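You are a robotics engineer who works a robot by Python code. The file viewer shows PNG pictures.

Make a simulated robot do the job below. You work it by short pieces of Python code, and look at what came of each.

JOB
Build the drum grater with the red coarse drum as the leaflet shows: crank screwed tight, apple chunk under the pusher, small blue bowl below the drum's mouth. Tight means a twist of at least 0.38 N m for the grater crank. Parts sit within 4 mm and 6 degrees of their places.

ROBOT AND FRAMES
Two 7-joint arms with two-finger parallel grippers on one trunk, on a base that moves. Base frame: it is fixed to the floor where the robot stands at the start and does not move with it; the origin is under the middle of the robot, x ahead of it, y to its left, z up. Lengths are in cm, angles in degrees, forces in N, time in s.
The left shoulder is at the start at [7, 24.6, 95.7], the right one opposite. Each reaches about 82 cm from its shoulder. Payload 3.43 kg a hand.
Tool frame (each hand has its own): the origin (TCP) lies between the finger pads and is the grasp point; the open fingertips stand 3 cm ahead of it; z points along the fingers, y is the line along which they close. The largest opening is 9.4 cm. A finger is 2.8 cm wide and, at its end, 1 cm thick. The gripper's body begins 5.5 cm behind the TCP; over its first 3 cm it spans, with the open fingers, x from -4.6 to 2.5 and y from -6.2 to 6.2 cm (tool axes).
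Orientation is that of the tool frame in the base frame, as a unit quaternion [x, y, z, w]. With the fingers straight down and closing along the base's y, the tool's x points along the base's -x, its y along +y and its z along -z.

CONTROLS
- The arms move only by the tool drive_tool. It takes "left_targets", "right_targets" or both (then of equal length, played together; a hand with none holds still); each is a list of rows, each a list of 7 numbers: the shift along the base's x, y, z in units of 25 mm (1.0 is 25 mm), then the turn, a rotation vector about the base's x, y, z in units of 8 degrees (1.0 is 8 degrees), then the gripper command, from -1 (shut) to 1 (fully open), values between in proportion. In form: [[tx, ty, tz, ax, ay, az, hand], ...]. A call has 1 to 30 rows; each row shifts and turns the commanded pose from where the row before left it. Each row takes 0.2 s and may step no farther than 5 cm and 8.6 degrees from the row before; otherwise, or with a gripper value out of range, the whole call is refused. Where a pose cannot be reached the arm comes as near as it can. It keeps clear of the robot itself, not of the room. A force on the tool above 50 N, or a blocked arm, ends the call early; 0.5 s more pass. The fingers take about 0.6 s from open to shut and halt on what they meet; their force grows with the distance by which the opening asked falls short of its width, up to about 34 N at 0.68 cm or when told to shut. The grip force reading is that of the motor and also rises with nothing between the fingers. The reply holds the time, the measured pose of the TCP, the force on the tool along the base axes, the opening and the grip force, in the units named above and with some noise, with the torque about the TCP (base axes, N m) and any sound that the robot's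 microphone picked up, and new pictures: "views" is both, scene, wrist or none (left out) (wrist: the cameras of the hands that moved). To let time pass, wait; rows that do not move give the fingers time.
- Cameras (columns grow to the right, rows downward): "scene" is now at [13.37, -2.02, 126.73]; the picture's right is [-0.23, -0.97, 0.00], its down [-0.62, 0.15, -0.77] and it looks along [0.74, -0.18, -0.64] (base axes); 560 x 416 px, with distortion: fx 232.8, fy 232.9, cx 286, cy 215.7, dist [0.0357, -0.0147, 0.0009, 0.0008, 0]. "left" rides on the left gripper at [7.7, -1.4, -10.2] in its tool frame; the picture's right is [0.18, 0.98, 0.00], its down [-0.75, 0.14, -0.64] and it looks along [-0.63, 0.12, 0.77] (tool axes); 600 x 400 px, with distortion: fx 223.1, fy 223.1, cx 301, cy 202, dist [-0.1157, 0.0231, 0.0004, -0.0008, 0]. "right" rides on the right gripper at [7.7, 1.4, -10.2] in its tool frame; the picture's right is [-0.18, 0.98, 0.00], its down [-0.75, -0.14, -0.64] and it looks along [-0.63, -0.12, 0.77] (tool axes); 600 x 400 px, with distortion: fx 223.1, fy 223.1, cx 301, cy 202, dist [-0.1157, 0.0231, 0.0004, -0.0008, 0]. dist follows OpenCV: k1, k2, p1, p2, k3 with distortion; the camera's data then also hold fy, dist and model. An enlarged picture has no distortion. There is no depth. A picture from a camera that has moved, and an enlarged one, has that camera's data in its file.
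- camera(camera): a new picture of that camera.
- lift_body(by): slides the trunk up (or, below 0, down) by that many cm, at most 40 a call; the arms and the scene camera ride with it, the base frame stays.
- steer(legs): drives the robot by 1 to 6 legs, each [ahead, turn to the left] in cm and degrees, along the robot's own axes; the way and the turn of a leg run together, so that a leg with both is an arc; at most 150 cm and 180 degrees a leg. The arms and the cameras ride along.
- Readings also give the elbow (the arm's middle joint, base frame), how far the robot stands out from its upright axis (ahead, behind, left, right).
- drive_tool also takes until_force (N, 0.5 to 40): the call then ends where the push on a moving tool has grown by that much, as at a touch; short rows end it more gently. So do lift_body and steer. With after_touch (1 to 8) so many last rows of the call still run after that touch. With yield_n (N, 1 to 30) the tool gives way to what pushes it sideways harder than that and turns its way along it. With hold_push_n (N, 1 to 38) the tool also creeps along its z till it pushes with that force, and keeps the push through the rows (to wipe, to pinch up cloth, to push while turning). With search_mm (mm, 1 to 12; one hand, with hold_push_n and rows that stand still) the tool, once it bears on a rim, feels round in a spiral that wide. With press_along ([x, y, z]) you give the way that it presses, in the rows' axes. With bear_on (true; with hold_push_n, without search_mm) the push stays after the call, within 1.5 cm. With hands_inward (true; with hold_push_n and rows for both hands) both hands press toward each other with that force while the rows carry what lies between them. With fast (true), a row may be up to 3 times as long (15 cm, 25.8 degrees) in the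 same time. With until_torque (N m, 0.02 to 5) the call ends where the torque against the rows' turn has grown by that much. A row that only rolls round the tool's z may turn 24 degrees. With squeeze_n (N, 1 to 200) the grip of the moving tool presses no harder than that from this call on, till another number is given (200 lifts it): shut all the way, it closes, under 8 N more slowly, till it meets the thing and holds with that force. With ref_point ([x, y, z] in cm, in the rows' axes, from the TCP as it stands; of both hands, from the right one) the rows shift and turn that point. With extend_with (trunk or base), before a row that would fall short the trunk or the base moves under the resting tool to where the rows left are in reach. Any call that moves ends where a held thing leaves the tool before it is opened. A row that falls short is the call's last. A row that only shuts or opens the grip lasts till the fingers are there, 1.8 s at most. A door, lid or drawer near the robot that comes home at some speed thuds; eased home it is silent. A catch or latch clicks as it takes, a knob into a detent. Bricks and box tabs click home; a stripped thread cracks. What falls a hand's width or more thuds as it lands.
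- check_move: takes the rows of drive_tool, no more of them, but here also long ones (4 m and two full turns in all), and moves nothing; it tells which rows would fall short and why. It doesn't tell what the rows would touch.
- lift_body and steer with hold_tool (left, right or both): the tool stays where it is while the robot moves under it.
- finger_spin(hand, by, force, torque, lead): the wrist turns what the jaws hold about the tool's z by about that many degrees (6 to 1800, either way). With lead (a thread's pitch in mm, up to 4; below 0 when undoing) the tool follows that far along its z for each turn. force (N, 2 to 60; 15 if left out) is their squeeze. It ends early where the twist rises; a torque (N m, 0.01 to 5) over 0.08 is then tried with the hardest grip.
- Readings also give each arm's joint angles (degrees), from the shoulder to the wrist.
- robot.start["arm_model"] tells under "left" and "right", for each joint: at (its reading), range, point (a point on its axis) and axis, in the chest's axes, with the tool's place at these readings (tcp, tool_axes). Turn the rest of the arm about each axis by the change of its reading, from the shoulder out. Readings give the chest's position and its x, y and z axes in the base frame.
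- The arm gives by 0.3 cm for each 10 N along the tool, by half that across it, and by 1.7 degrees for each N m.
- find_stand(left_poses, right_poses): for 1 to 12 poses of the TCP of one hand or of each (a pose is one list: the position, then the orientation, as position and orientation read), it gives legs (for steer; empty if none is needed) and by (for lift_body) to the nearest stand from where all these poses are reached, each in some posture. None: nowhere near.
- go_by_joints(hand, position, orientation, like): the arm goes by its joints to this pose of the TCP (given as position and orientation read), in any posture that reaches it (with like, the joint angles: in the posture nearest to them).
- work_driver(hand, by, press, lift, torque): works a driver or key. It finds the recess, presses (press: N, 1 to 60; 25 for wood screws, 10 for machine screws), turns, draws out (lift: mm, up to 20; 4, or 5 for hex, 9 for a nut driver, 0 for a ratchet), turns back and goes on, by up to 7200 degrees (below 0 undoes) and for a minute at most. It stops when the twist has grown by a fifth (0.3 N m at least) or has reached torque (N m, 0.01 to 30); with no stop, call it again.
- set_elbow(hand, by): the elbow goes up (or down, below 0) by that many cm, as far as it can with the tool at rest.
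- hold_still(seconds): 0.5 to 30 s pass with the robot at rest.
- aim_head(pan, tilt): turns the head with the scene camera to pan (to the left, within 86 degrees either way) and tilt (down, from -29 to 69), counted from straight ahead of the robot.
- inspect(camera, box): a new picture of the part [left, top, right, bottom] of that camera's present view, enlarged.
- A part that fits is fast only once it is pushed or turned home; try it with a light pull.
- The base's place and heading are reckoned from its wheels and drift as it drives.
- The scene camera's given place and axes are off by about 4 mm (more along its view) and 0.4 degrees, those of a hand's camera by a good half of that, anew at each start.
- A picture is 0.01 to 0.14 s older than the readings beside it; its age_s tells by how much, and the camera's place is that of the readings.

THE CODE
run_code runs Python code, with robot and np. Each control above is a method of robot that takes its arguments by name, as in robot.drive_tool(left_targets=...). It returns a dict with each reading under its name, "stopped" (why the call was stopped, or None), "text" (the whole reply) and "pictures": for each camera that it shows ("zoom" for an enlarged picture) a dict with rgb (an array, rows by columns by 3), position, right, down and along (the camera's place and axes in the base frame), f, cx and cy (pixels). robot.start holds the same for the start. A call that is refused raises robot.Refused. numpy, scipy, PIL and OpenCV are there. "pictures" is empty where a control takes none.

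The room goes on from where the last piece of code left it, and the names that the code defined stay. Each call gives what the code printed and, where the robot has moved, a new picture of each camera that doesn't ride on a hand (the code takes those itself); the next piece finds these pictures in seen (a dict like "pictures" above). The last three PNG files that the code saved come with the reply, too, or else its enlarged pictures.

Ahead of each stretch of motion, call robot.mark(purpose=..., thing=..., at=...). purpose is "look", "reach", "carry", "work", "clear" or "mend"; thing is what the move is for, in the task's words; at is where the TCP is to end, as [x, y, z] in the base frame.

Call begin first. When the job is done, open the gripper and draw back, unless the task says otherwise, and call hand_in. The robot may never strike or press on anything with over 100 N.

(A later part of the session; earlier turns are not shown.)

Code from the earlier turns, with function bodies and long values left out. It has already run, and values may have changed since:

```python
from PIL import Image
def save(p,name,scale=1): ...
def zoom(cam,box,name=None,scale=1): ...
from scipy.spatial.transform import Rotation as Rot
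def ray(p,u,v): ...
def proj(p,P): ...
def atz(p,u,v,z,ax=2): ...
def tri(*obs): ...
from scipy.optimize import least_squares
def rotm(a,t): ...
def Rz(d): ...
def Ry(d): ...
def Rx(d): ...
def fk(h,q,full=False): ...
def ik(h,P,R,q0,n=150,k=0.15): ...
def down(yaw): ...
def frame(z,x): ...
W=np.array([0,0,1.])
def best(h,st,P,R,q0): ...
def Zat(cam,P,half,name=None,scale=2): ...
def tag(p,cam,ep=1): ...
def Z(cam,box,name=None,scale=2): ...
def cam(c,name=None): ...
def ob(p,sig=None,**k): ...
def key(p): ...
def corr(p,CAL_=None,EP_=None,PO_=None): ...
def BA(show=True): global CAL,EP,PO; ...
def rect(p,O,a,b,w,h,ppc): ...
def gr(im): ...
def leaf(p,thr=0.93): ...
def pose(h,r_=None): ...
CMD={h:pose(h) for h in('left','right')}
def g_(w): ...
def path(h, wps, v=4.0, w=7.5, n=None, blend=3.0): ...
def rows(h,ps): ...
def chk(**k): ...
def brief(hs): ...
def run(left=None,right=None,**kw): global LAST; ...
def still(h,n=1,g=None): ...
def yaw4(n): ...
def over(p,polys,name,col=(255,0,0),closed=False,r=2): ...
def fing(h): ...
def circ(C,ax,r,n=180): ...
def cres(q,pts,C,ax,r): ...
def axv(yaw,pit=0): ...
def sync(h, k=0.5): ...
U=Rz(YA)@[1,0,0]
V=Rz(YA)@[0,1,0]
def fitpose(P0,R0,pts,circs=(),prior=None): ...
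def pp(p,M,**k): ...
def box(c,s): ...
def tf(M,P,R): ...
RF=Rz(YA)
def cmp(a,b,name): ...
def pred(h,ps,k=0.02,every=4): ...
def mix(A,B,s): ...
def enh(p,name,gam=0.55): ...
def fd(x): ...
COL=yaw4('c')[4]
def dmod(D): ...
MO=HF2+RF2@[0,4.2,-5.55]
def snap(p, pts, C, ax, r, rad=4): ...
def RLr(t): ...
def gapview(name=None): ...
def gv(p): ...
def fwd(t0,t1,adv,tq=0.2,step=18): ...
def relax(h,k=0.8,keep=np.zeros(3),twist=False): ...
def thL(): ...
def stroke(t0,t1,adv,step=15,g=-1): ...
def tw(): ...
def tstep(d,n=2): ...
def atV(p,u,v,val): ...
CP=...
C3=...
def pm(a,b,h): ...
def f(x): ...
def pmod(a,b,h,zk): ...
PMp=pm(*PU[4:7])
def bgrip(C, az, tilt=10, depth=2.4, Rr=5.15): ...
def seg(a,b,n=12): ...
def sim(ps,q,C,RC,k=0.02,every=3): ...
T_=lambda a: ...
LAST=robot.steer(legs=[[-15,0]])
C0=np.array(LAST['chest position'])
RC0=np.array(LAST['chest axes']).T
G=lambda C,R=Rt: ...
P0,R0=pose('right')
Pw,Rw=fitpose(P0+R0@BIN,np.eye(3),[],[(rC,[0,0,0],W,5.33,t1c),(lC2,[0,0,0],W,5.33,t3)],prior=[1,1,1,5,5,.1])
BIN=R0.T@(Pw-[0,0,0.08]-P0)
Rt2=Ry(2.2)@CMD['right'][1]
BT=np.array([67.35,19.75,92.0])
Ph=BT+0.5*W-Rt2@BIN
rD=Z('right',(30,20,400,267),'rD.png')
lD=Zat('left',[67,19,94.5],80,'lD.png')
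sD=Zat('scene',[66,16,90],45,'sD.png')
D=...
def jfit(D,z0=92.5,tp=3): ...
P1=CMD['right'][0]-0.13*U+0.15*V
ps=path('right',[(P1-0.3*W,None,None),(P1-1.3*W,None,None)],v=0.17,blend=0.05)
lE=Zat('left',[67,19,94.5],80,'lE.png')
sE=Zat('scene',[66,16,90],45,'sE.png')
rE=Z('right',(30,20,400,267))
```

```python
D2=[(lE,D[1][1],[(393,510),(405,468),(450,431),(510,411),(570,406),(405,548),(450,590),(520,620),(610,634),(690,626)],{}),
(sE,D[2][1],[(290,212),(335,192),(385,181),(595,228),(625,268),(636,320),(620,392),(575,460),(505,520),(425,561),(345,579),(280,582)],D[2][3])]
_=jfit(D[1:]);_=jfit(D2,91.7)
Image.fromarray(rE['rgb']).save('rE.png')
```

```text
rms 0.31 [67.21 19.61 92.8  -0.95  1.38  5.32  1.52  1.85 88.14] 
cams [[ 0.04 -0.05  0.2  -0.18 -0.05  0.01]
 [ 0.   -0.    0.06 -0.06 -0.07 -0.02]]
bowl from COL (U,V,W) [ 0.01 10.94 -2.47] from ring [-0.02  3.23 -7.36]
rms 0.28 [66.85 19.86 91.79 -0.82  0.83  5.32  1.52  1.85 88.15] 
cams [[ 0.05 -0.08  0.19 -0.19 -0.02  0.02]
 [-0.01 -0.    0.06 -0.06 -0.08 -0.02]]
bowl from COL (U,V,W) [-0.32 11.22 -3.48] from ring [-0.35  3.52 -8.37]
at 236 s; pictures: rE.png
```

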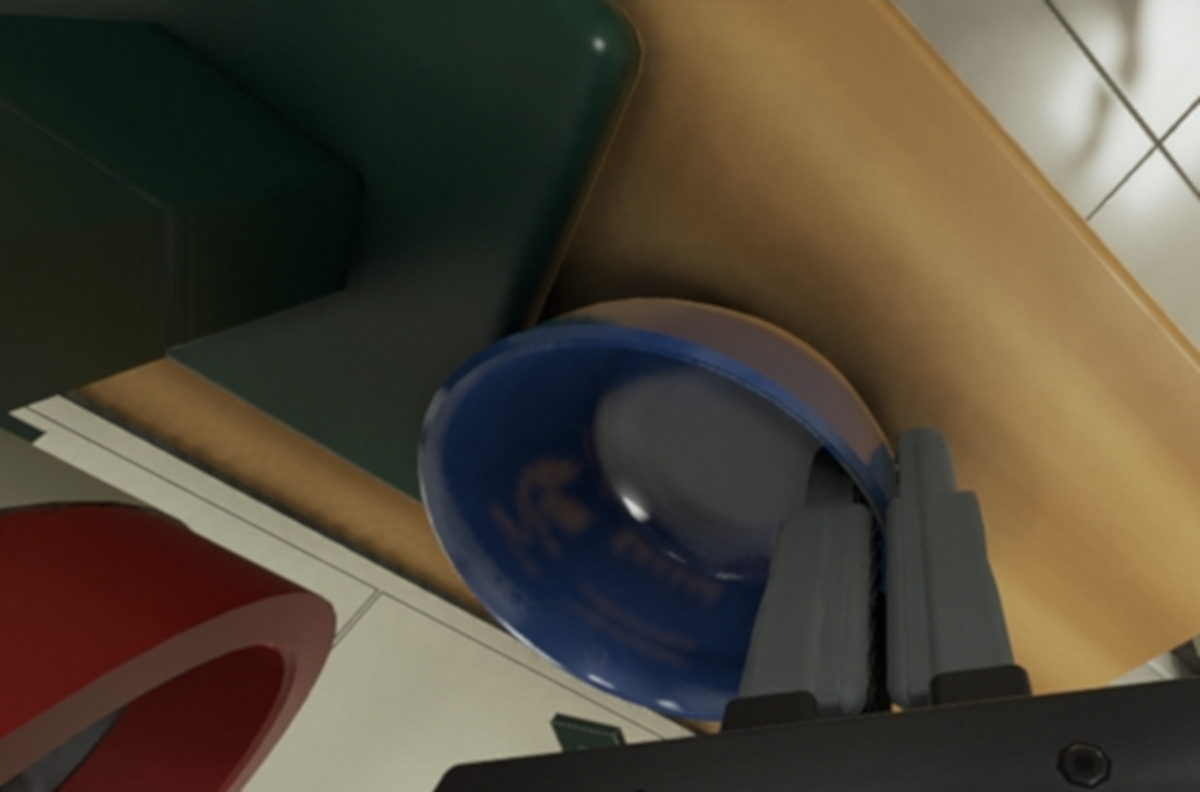

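```python
P1=CMD['right'][0]+0.27*U-0.2*V
r=run(right=path('right',[(P1,None,None)],v=0.2,n=2))
lF=Zat('left',[67,19,94.5],80,'lF.png')
sF=Zat('scene',[66,16,90],45,'sF.png')
```

```text
t 237.0 stopped: None ["right joints allow a turn about the tool's z of: [130.0, -230.0]"]
  right [63.08 22.48 91.99] err [-0.   -0.09 -0.01] [-0.2 -0.1  0.1] F [0.6, 0.6, -0.4] T [0.06, -0.06, 0.04] open 0.76 26.8 q [  97.  -16.   73.   48.  -46. -102.   51.] el [48.95, -6.65, 115.12]
at 237 s; pictures: scene, lF.png, sF.png
```

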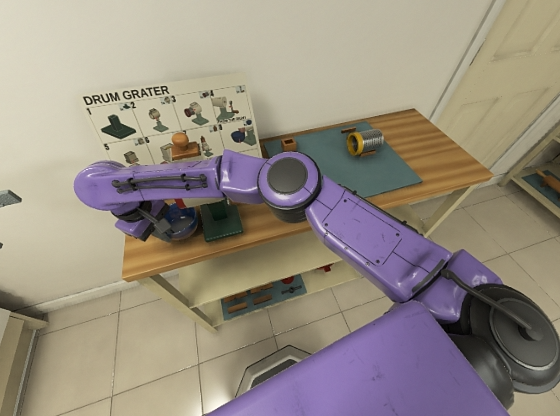

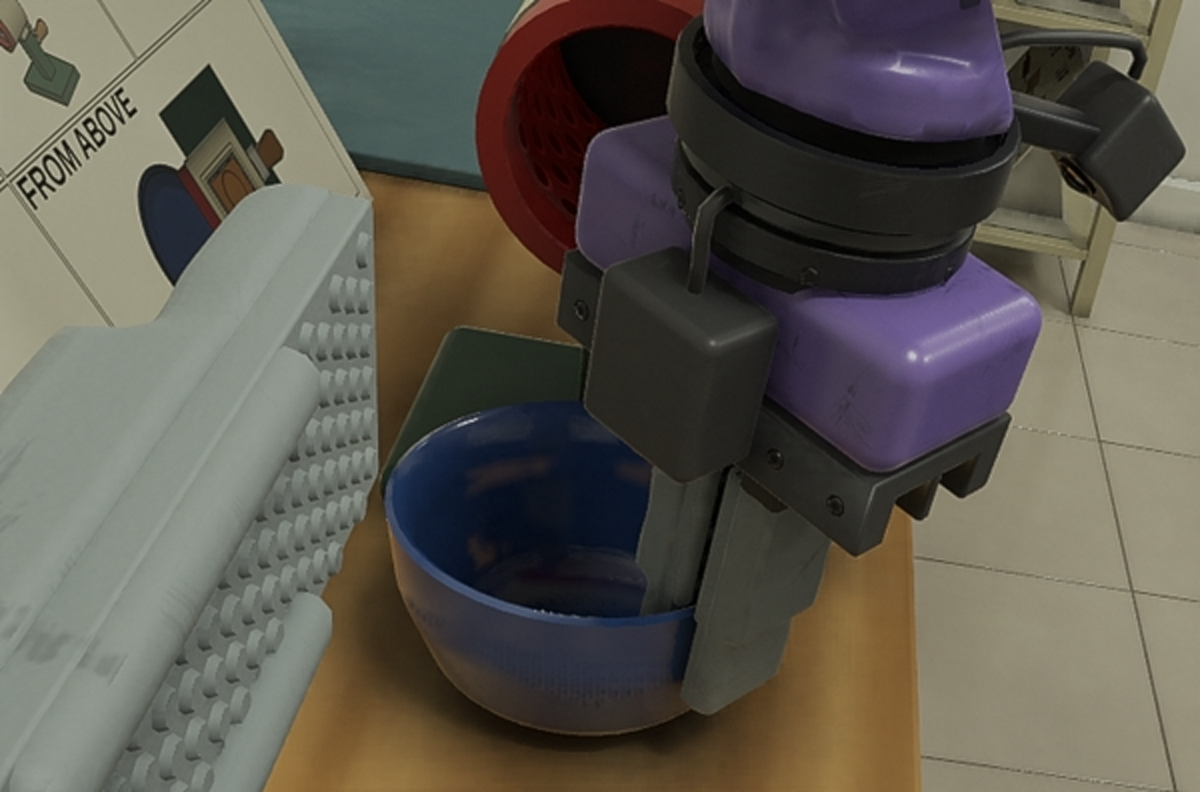

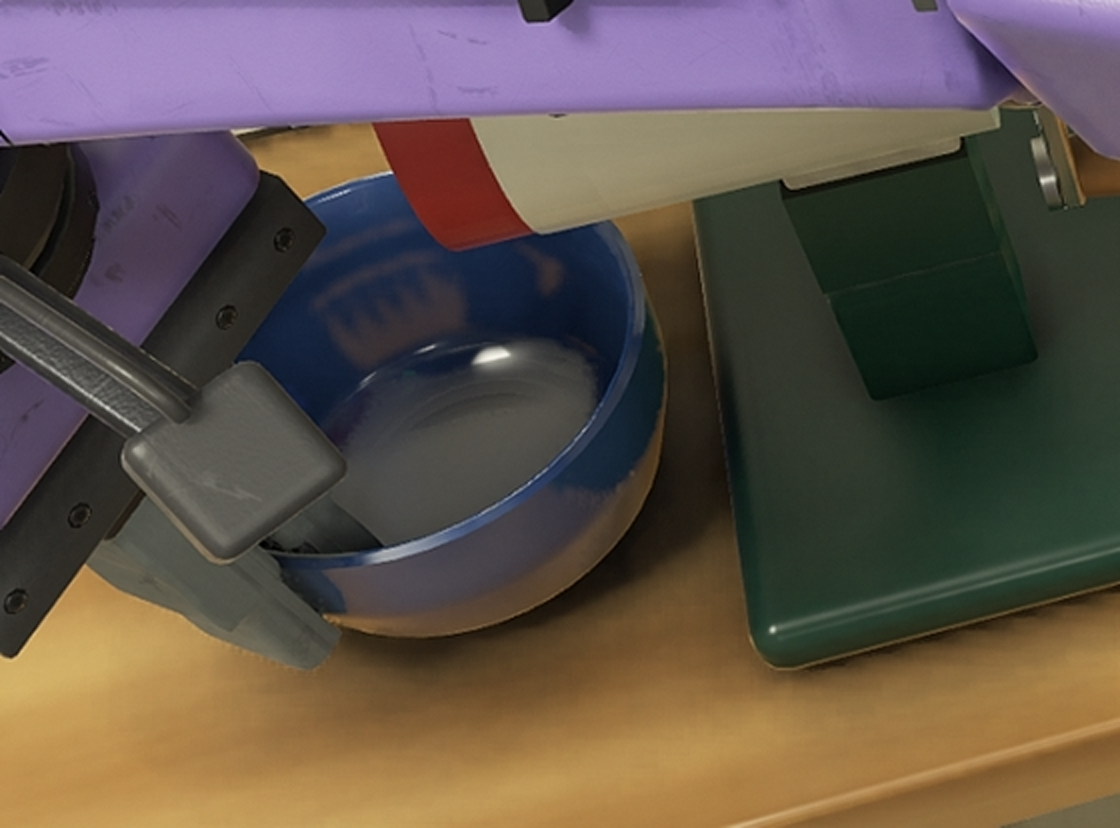

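```python
robot.mark(purpose='clear',thing='small blue bowl',at=[50.0,20.0,106.0])
r=run(right=still('right',1,g_(3.0)))
lG=Zat('left',[67,19,94.5],80,'lG.png')
sG=Zat('scene',[66,16,90],45,'sG.png')
```

```text
t 237.5 stopped: None ["right joints allow a turn about the tool's z of: [130.0, -230.0]"]
  right [63.1  22.5  91.97] err [ 0.02 -0.07 -0.03] [-0.36 -0.05  0.09] F [-0.1, 0.9, -0.5] T [0.02, 0.01, 0.02] open 2.95 0.0 q [  97.  -17.   73.   47.  -46. -102.   50.] el [49.29, -6.44, 115.01]
at 238 s; pictures: scene, lG.png, sG.png
```

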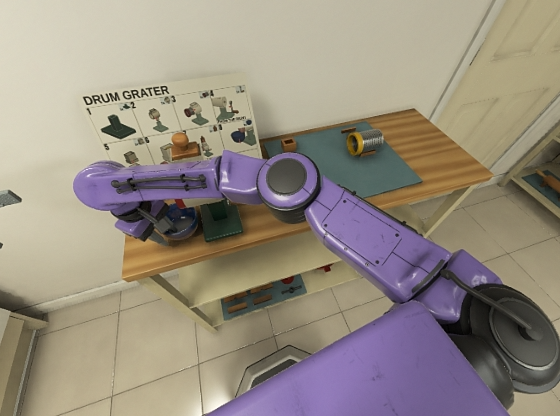

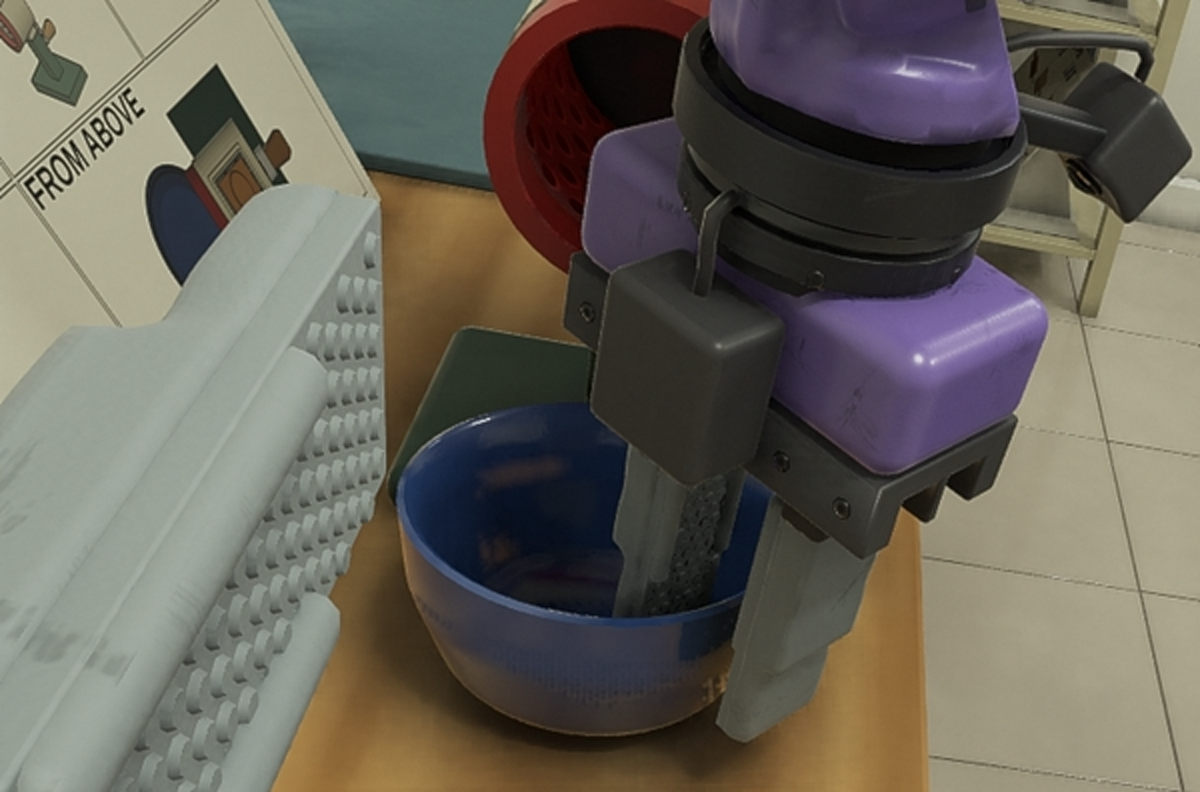

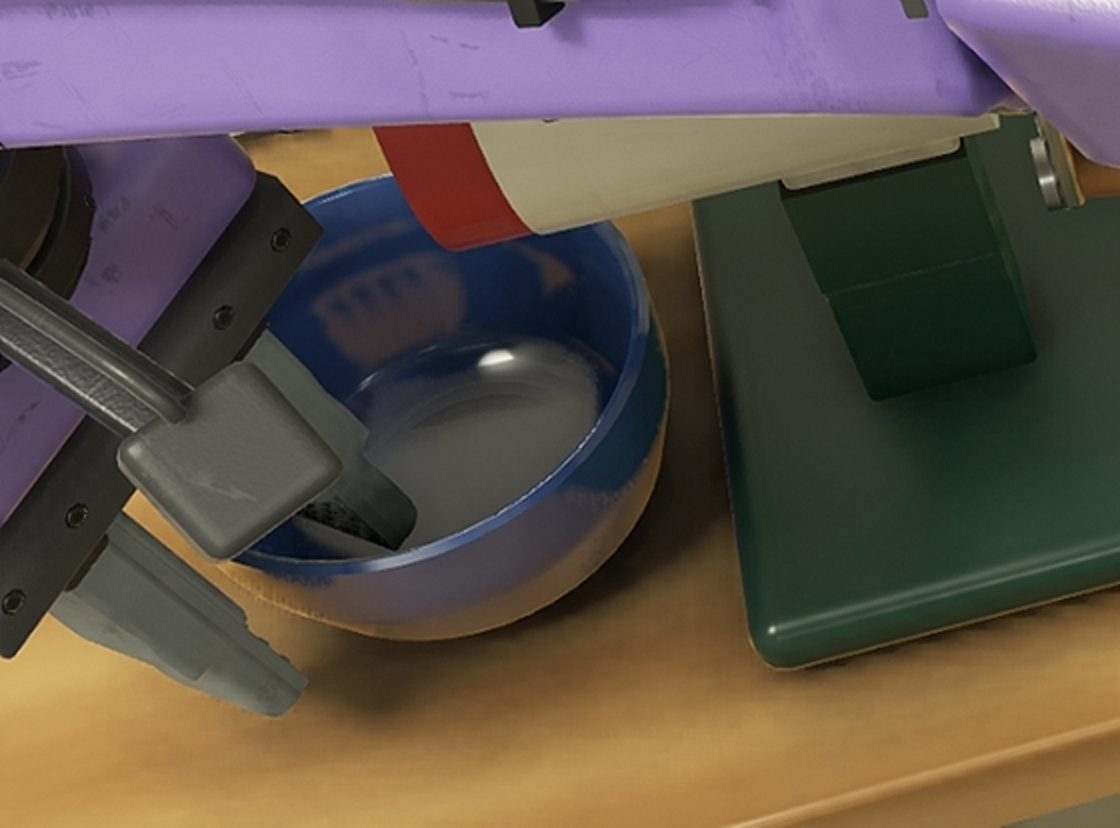

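```python
P0,R0=CMD['right']
Pend=np.array([48,-8,103.])
ps=path('right',[(P0-5.5*R0[:,2],None,g_(3.0)),([52.5,22,100],None,g_(5)),(Pend,None,1.0)],v=3.0,blend=1.5)
chk(right=ps);_=sim(ps,np.array(LAST['right_joint angles']),C0,RC0,every=1)
```

```text
every row is in reach
0 [63.01 22.65 92.96] [  98.  -17.   74.   47.  -45. -103.   51.] 0.0 el [ 49.  -7. 116.] fore 6.5 cam 7.9 body 2.0
1 [62.85 22.8  94.89] [ 100.  -17.   75.   47.  -43. -105.   52.] 0.0 el [ 49.  -7. 116.] fore 7.1 cam 8.9 body 2.0
2 [62.1  22.93 97.33] [ 103.  -16.   76.   48.  -40. -108.   54.] 0.0 el [ 49.  -7. 118.] fore 8.6 cam 10.4 body 2.2
3 [59.54 22.7  98.24] [ 106.  -14.   77.   57.  -39. -107.   59.] 0.0 el [ 49.  -8. 119.] fore 10.5 cam 12.6 body 3.8
4 [56.73 22.42 98.94] [ 108.  -12.   77.   64.  -38. -106.   63.] 0.0 el [ 49.  -9. 121.] fore 12.6 cam 15.2 body 6.0
5 [53.93 22.14 99.64] [ 111.  -11.   77.   71.  -37. -105.   68.] 0.0 el [ 49. -10. 122.] fore 14.8 cam 17.9 body 8.2
6 [ 52.3   20.59 100.14] [ 113.   -7.   78.   78.  -36. -104.   70.] 0.0 el [ 49. -11. 123.] fore 16.0 cam 19.2 body 8.8
7 [ 51.86  17.74 100.43] [ 115.   -2.   78.   86.  -37. -102.   72.] 0.0 el [ 50. -14. 124.] fore 16.3 cam 19.5 body 7.9
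8 [ 51.43  14.88 100.71] [ 116.    4.   77.   94.  -37. -101.   73.] 0.0 el [ 51. -17. 125.] fore 16.7 cam 20.2 body 7.6
9 [ 51.    12.02 101.  ] [ 118.    9.   77.  101.  -37. -100.   74.] 0.0 el [ 51. -20. 125.] fore 17.2 cam 20.8 body 7.6
10 [ 50.57   9.16 101.28] [ 119.   15.   77.  107.  -37. -100.   74.] 0.0 el [ 51. -22. 126.] fore 17.8 cam 21.4 body 8.3
11 [ 50.14   6.3  101.57] [ 121.   20.   76.  113.  -37. -100.   74.] 0.0 el [ 50. -25. 126.] fore 18.5 cam 22.4 body 9.0
12 [ 49.72   3.44 101.86] [ 122.   26.   76.  118.  -37. -100.   74.] 0.0 el [ 50. -28. 127.] fore 19.3 cam 23.6 body 9.7
13 [ 49.29   0.58 102.14] [ 124.   32.   75.  124.  -36. -100.   74.] 0.0 el [ 49. -31. 127.] fore 20.3 cam 25.1 body 11.0
14 [ 48.86  -2.28 102.43] [ 126.   38.   75.  128.  -36. -102.   73.] 0.0 el [ 48. -34. 126.] fore 21.6 cam 26.9 body 12.9
15 [ 48.43  -5.14 102.71] [ 127.   44.   74.  133.  -35. -103.   72.] 0.0 el [ 47. -37. 126.] fore 23.3 cam 28.8 body 15.1
16 [ 48.14  -7.05 102.9 ] [ 129.   49.   73.  136.  -34. -105.   72.] 0.0 el [ 46. -39. 125.] fore 24.5 cam 30.2 body 16.7
17 [ 48.  -8. 103.] [ 129.   51.   73.  137.  -34. -106.   71.] 0.0 el [ 45. -40. 125.] fore 25.1 cam 30.9 body 17.5
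at 238 s; pictures: scene
```

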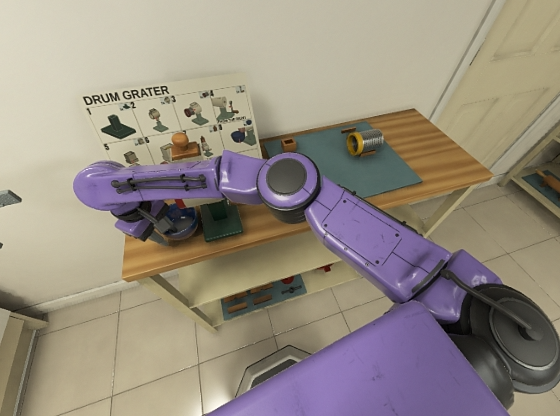

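```python
robot.mark(purpose='clear',thing='small blue bowl',at=[float(x) for x in Pend])
r=run(right=ps)
lH=Zat('left',[67,17,100],120,'lH.png')
sH=Zat('scene',[67.5,12,101],85,'sH.png')
rH=Zat('right',[67.5,12,98],130,'rH.png')
```

```text
t 241.6 stopped: None ["right joints allow a turn about the tool's z of: [130.0, -290.0]"]
  right [ 47.82  -8.26 103.25] err [-0.18 -0.26  0.25] [-0.16 -0.2   0.26] F [-0.3, -0.4, 0.1] T [0.0, -0.01, 0.0] open 9.26 0.1 q [ 128.   52.   76.  138.  -33. -108.   73.] el [45.35, -39.96, 124.11]
at 242 s; pictures: scene, lH.png, sH.png, rH.png
```

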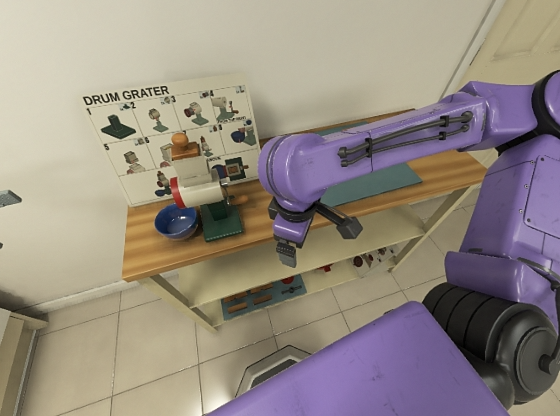

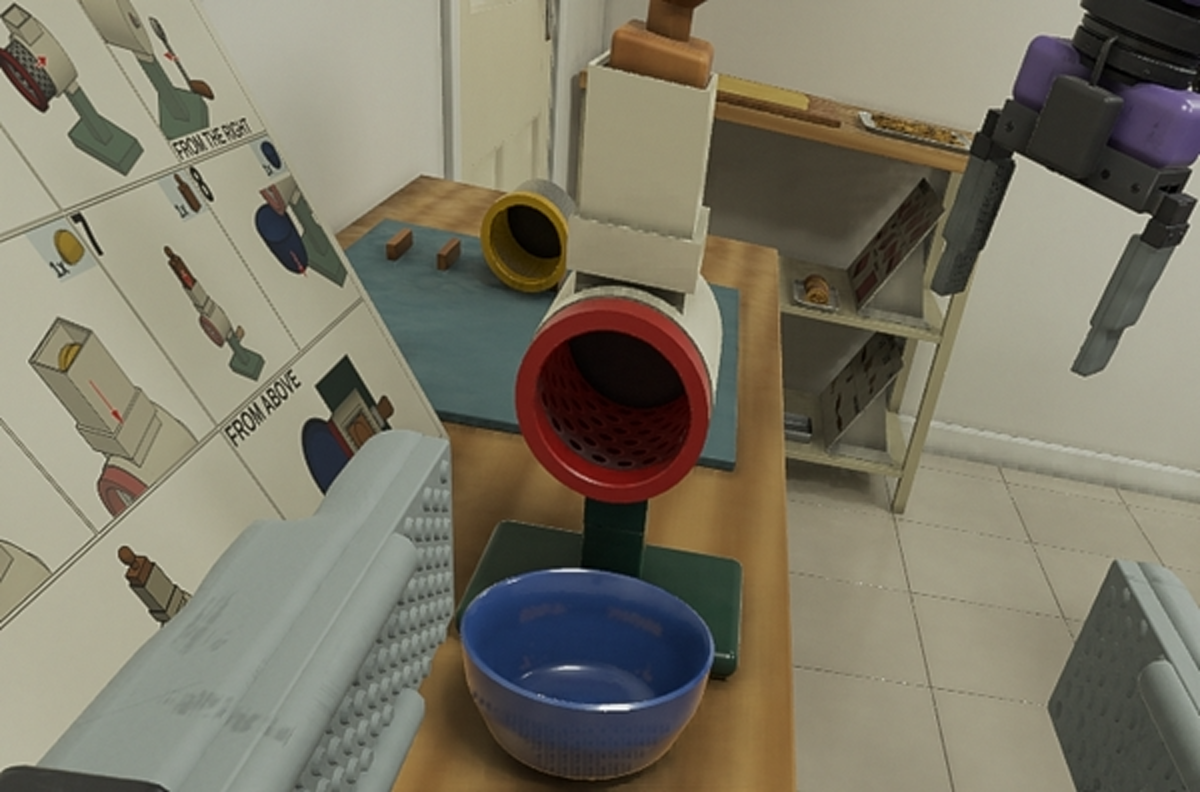

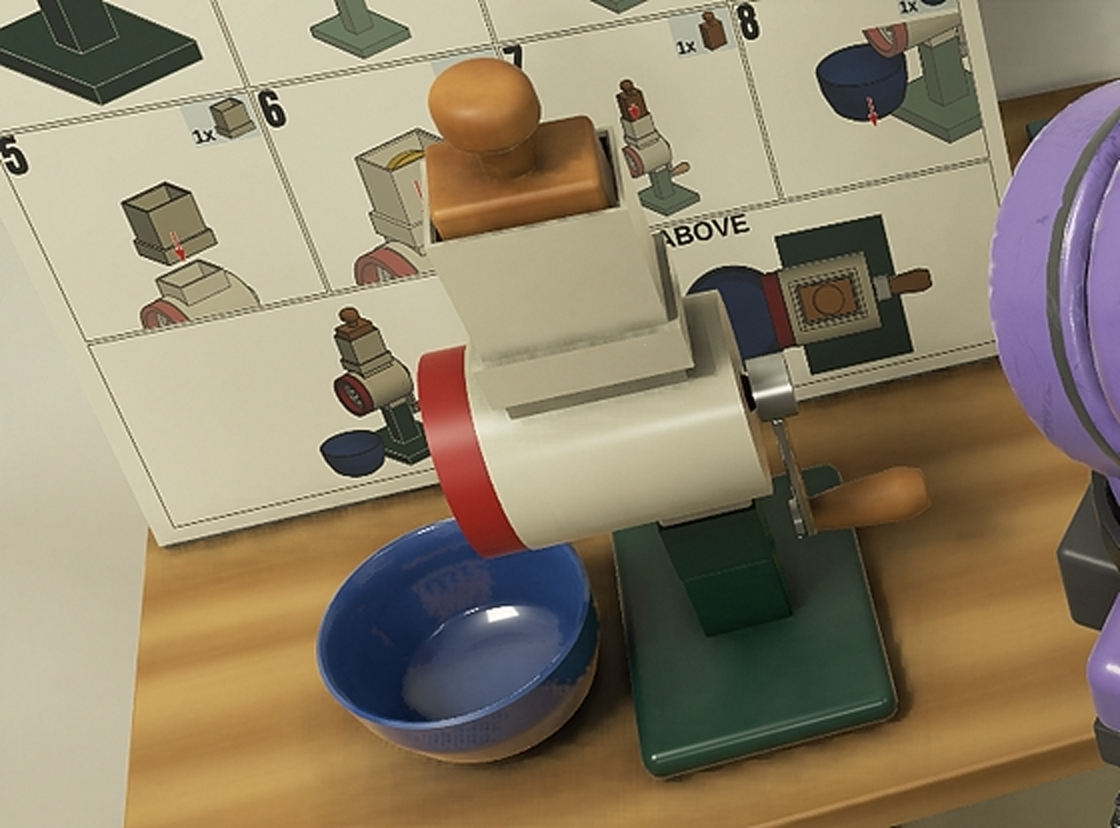

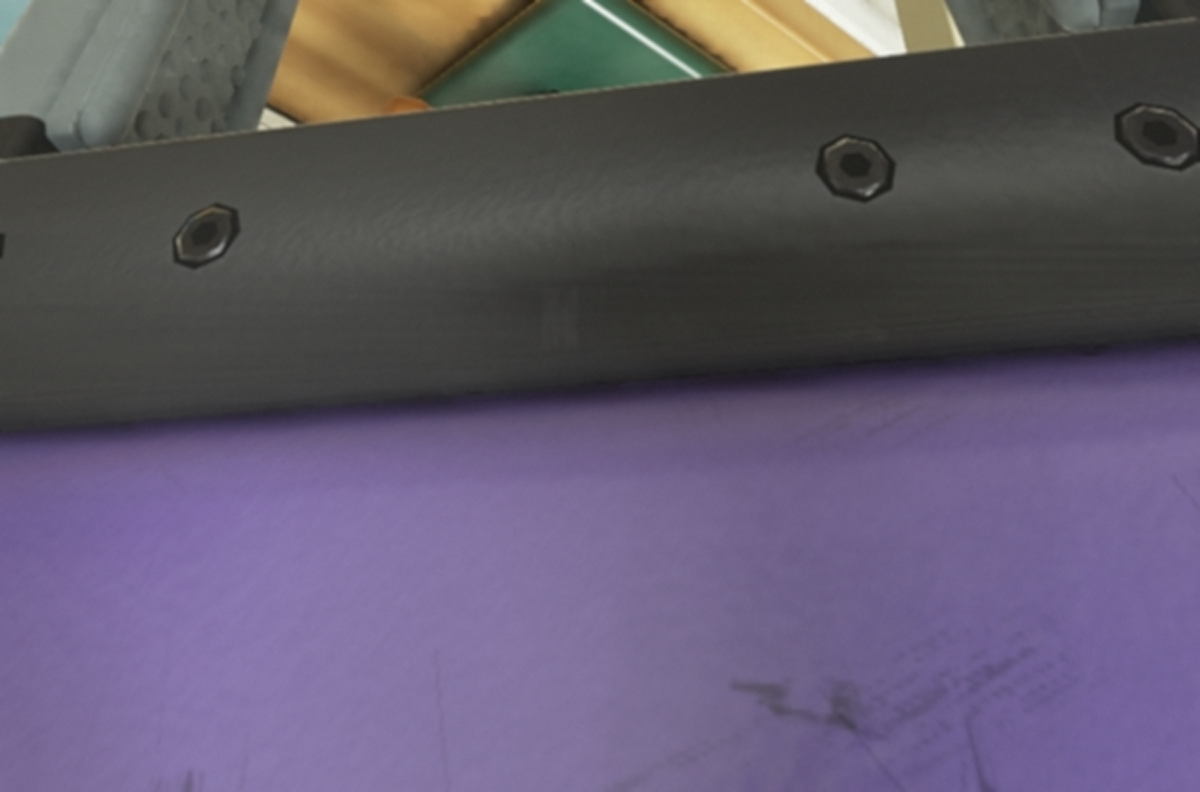

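```python
D3=[(lH,[(515,395),(527,345),(535,455),(575,490),(670,483),(700,445),(709,400)],[(460,630),(475,598),(520,575),(575,568),(640,580),(690,608),(714,650),(695,688),(620,711),(540,700),(480,668)],{}),
(sH,[(418,380),(425,440),(450,505),(478,550)],[(317,650),(330,600),(370,556),(420,527),(450,518),(575,548),(591,595),(575,645),(530,692),(470,720),(410,729),(350,708)],{(-1,1):(706,636),(-1,-1):(792,614)})]
_=jfit(D3,91.7,tp=0.2)
lI=Zat('left',C3+W,35,'lI.png');sI=Zat('scene',C3+W,32,'sI.png');sJ=Zat('scene',COL+[0,-3,1.5],32,'sJ.png')
```

```text
rms 0.5 [66.97 19.55 91.58 -0.   -0.07  5.33  1.59  1.84 88.1 ] 
cams [[ 0.04 -0.13  0.09 -0.14  0.06 -0.02]
 [-0.06 -0.03  0.05 -0.12 -0.01  0.03]]
bowl from COL (U,V,W) [-0.23 10.9  -3.69] from ring [-0.26  3.2  -8.58]
at 242 s; pictures: lI.png, sI.png, sJ.png
```

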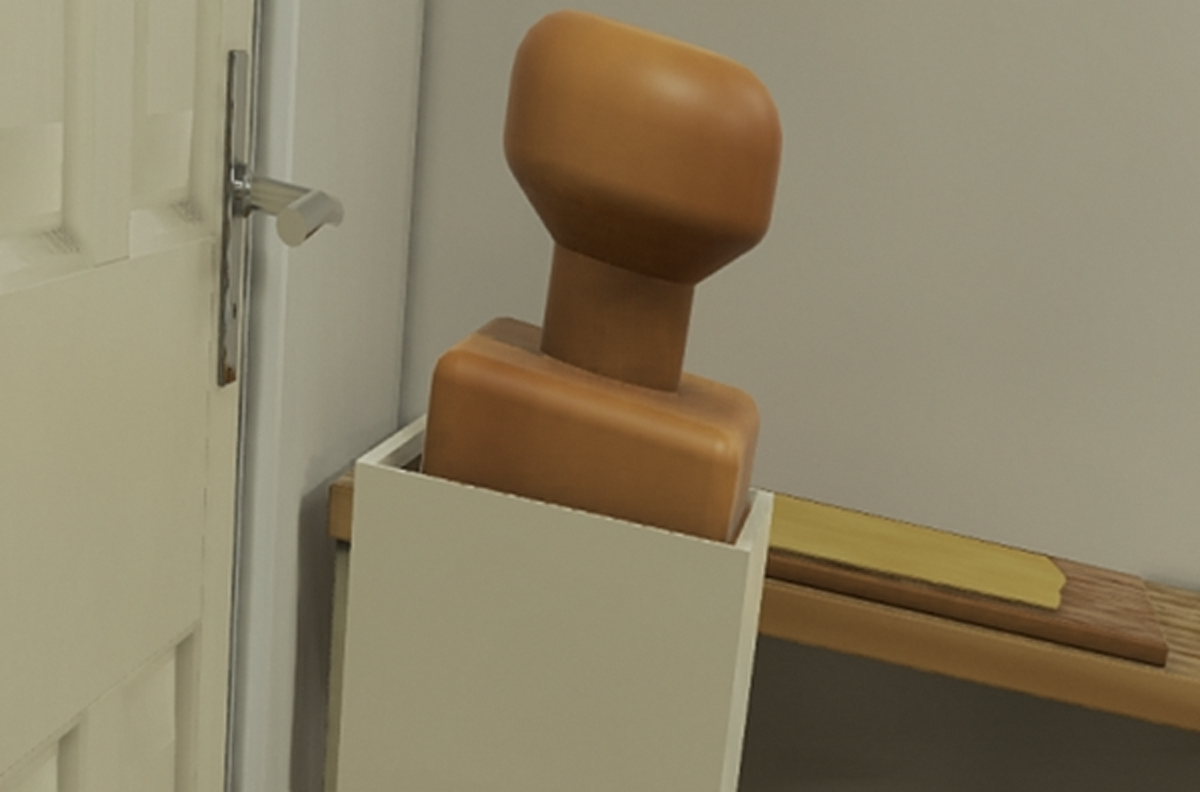

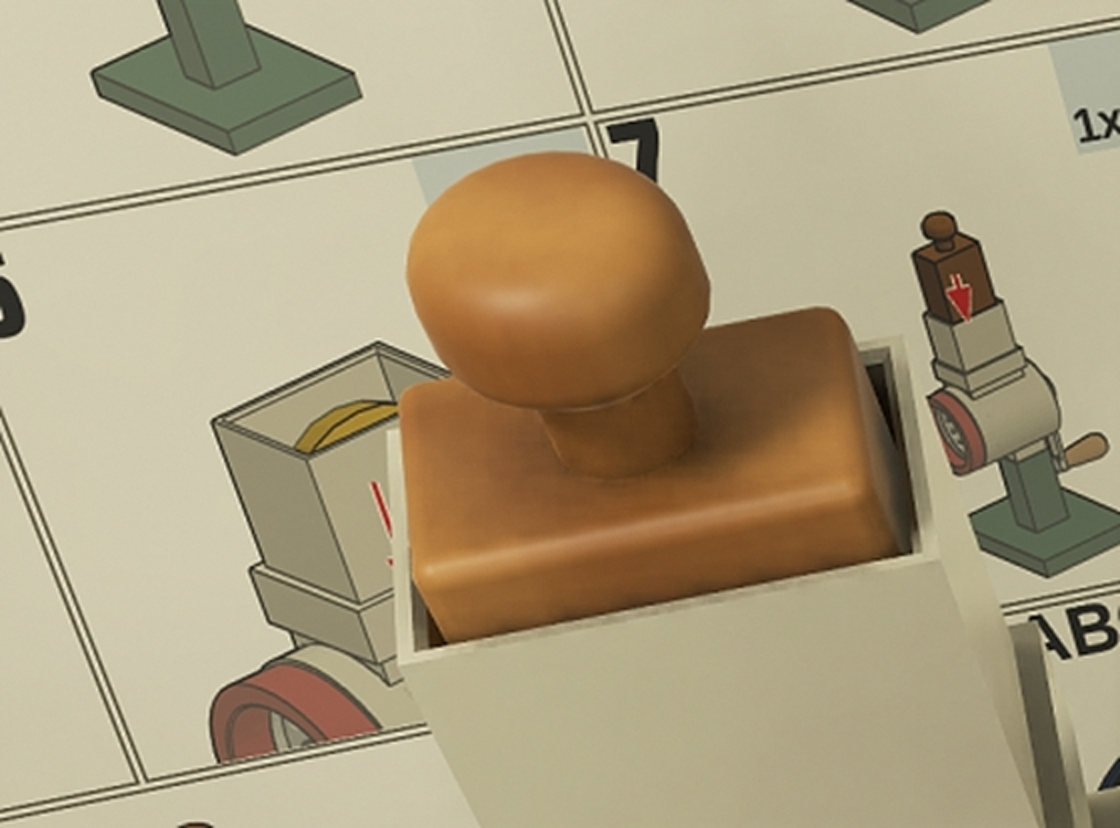

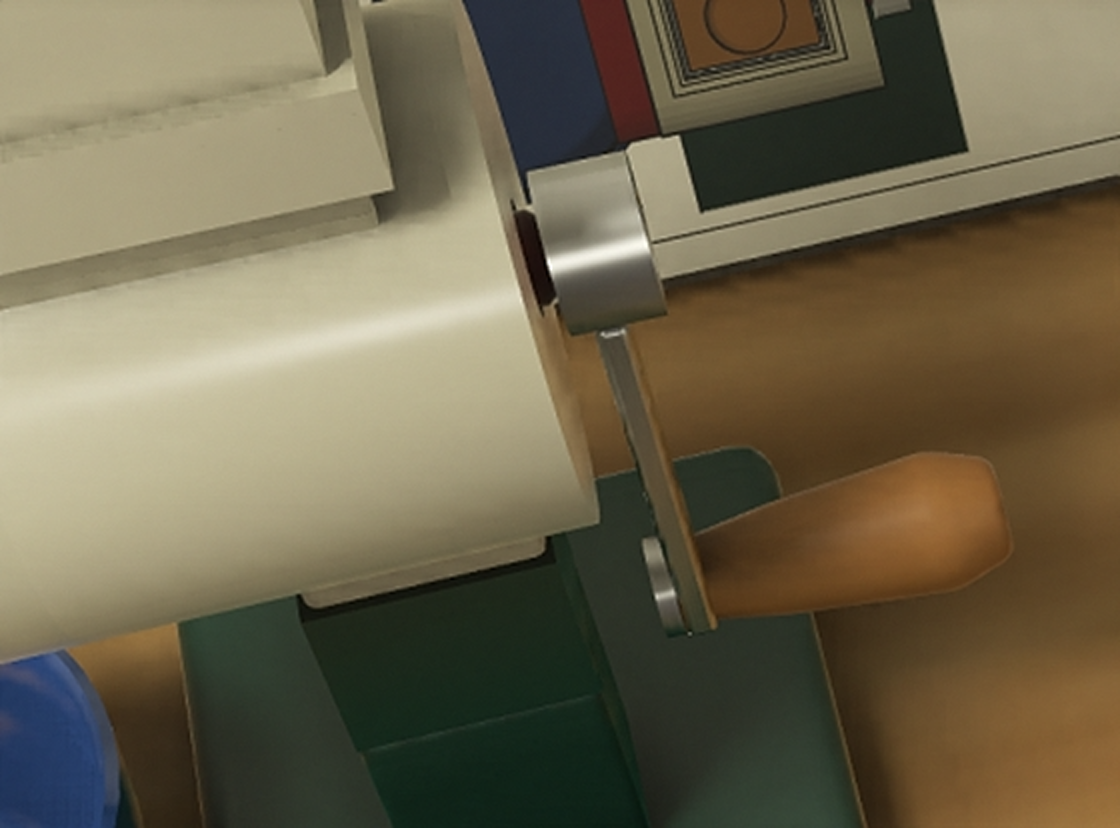

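```python
Pc4,Rc4=fitpose(C3,RF,pp(lI,CP,FL=(356,461),NL=(749,550),NR=(773,493))+pp(sI,CP,NL=(399,665),NR=(938,558),FR=(903,336),FL=(386,432)),prior=[1,1,1,.5,.5,2])
Pq4,Rq4=fitpose(C3-4.8*W,RF,pp(lI,dict(PMp,K=[0,0,8.25]),tFL=(435,347),tNL=(745,432),tFR=(493,313),tNR=(763,392),K=(643,140))+pp(sI,dict(PMp,K=[0,0,8.25]),tNL=(412,580),tNR=(866,487),tFR=(840,303),tFL=(396,390),K=(557,279)),prior=[1,1,1,5,5,5])
print(Pc4,np.degrees(Rot.from_matrix(Rc4).as_rotvec()))
print('pusher rel',np.degrees(Rot.from_matrix(Rc4.T@Rq4).as_rotvec()),'mid',RF.T@(Pq4+3*Rq4[:,2]-Pc4),'top',RF.T@(Pq4+6.03*Rq4[:,2]-Pc4))
lJ=Zat('left',[67.3,16,89],45,'lJ.png')
```

```text
fit rms 0.94 max 2.1
fit rms 1.25 max 4.2
[ 67.81  10.65 110.74] [-0.08 -0.09  4.51]
pusher rel [-0.29 -2.64 -0.33] mid [-0.11 -0.02 -1.99] top [-0.25 -0.    1.04]
at 242 s; pictures: lJ.png
```

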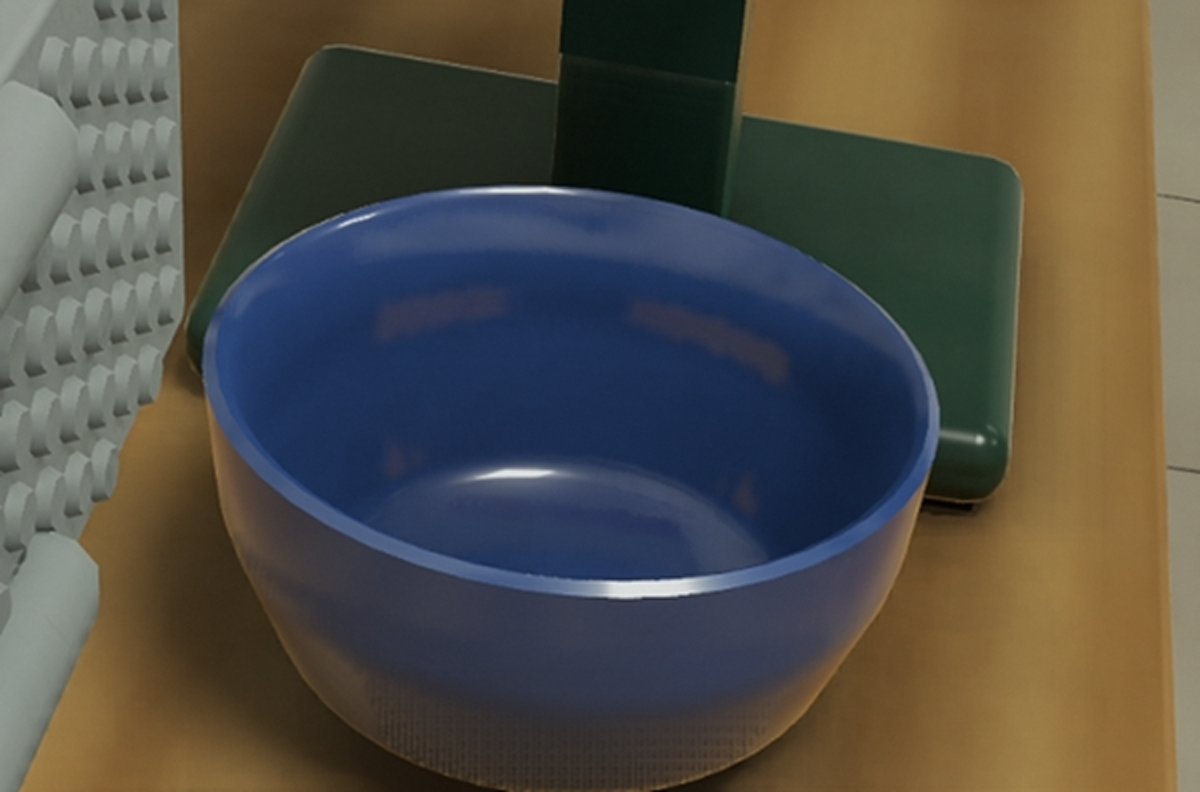

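```python
q=corr(lJ)
s=least_squares(lambda x:cres(q,[(202,365),(220,300),(290,240),(400,198),(530,185),(680,203),(800,250),(895,325),(939,415),(915,490),(830,560),(700,595),(560,594),(420,567),(290,505),(220,430)],x,W,5.33),[67,19.5,91.6]);B=s.x;print(B,np.abs(s.fun).max())
zt=B[2]-3.95
far=[atz(q,*uv,zt) for uv in((303,72),(195,302))];near=[atz(q,*uv,zt) for uv in((1024,205),(1011,440))]
print(far,near)
for a in (far,near):
    d=a[1]-a[0];d/=np.linalg.norm(d);print('yaw',np.degrees(np.arctan2(-d[0],d[1])).round(2),'dist',np.cross(B-a[0],d)[2].round(2))
mid=(np.mean(far,0)+np.mean(near,0))/2
for y in(4.3,4.6):print(y,(Rz(y).T@(B-mid)))
```

```text
[66.97 19.72 91.4 ] 1.1281401175454968
[array([75.19,  5.61, 87.45]), array([74.55, 14.04, 87.45])] [array([61.15,  4.96, 87.45]), array([60.54, 13.21, 87.45])]
yaw 4.35 dist -7.13
yaw 4.22 dist 6.9
4.3 [-0.11 10.3   3.95]
4.6 [-0.06 10.31  3.95]
at 242 s; pictures: none, as the robot has not moved
```

Request:
hand_in()

```text
Handed in.
```

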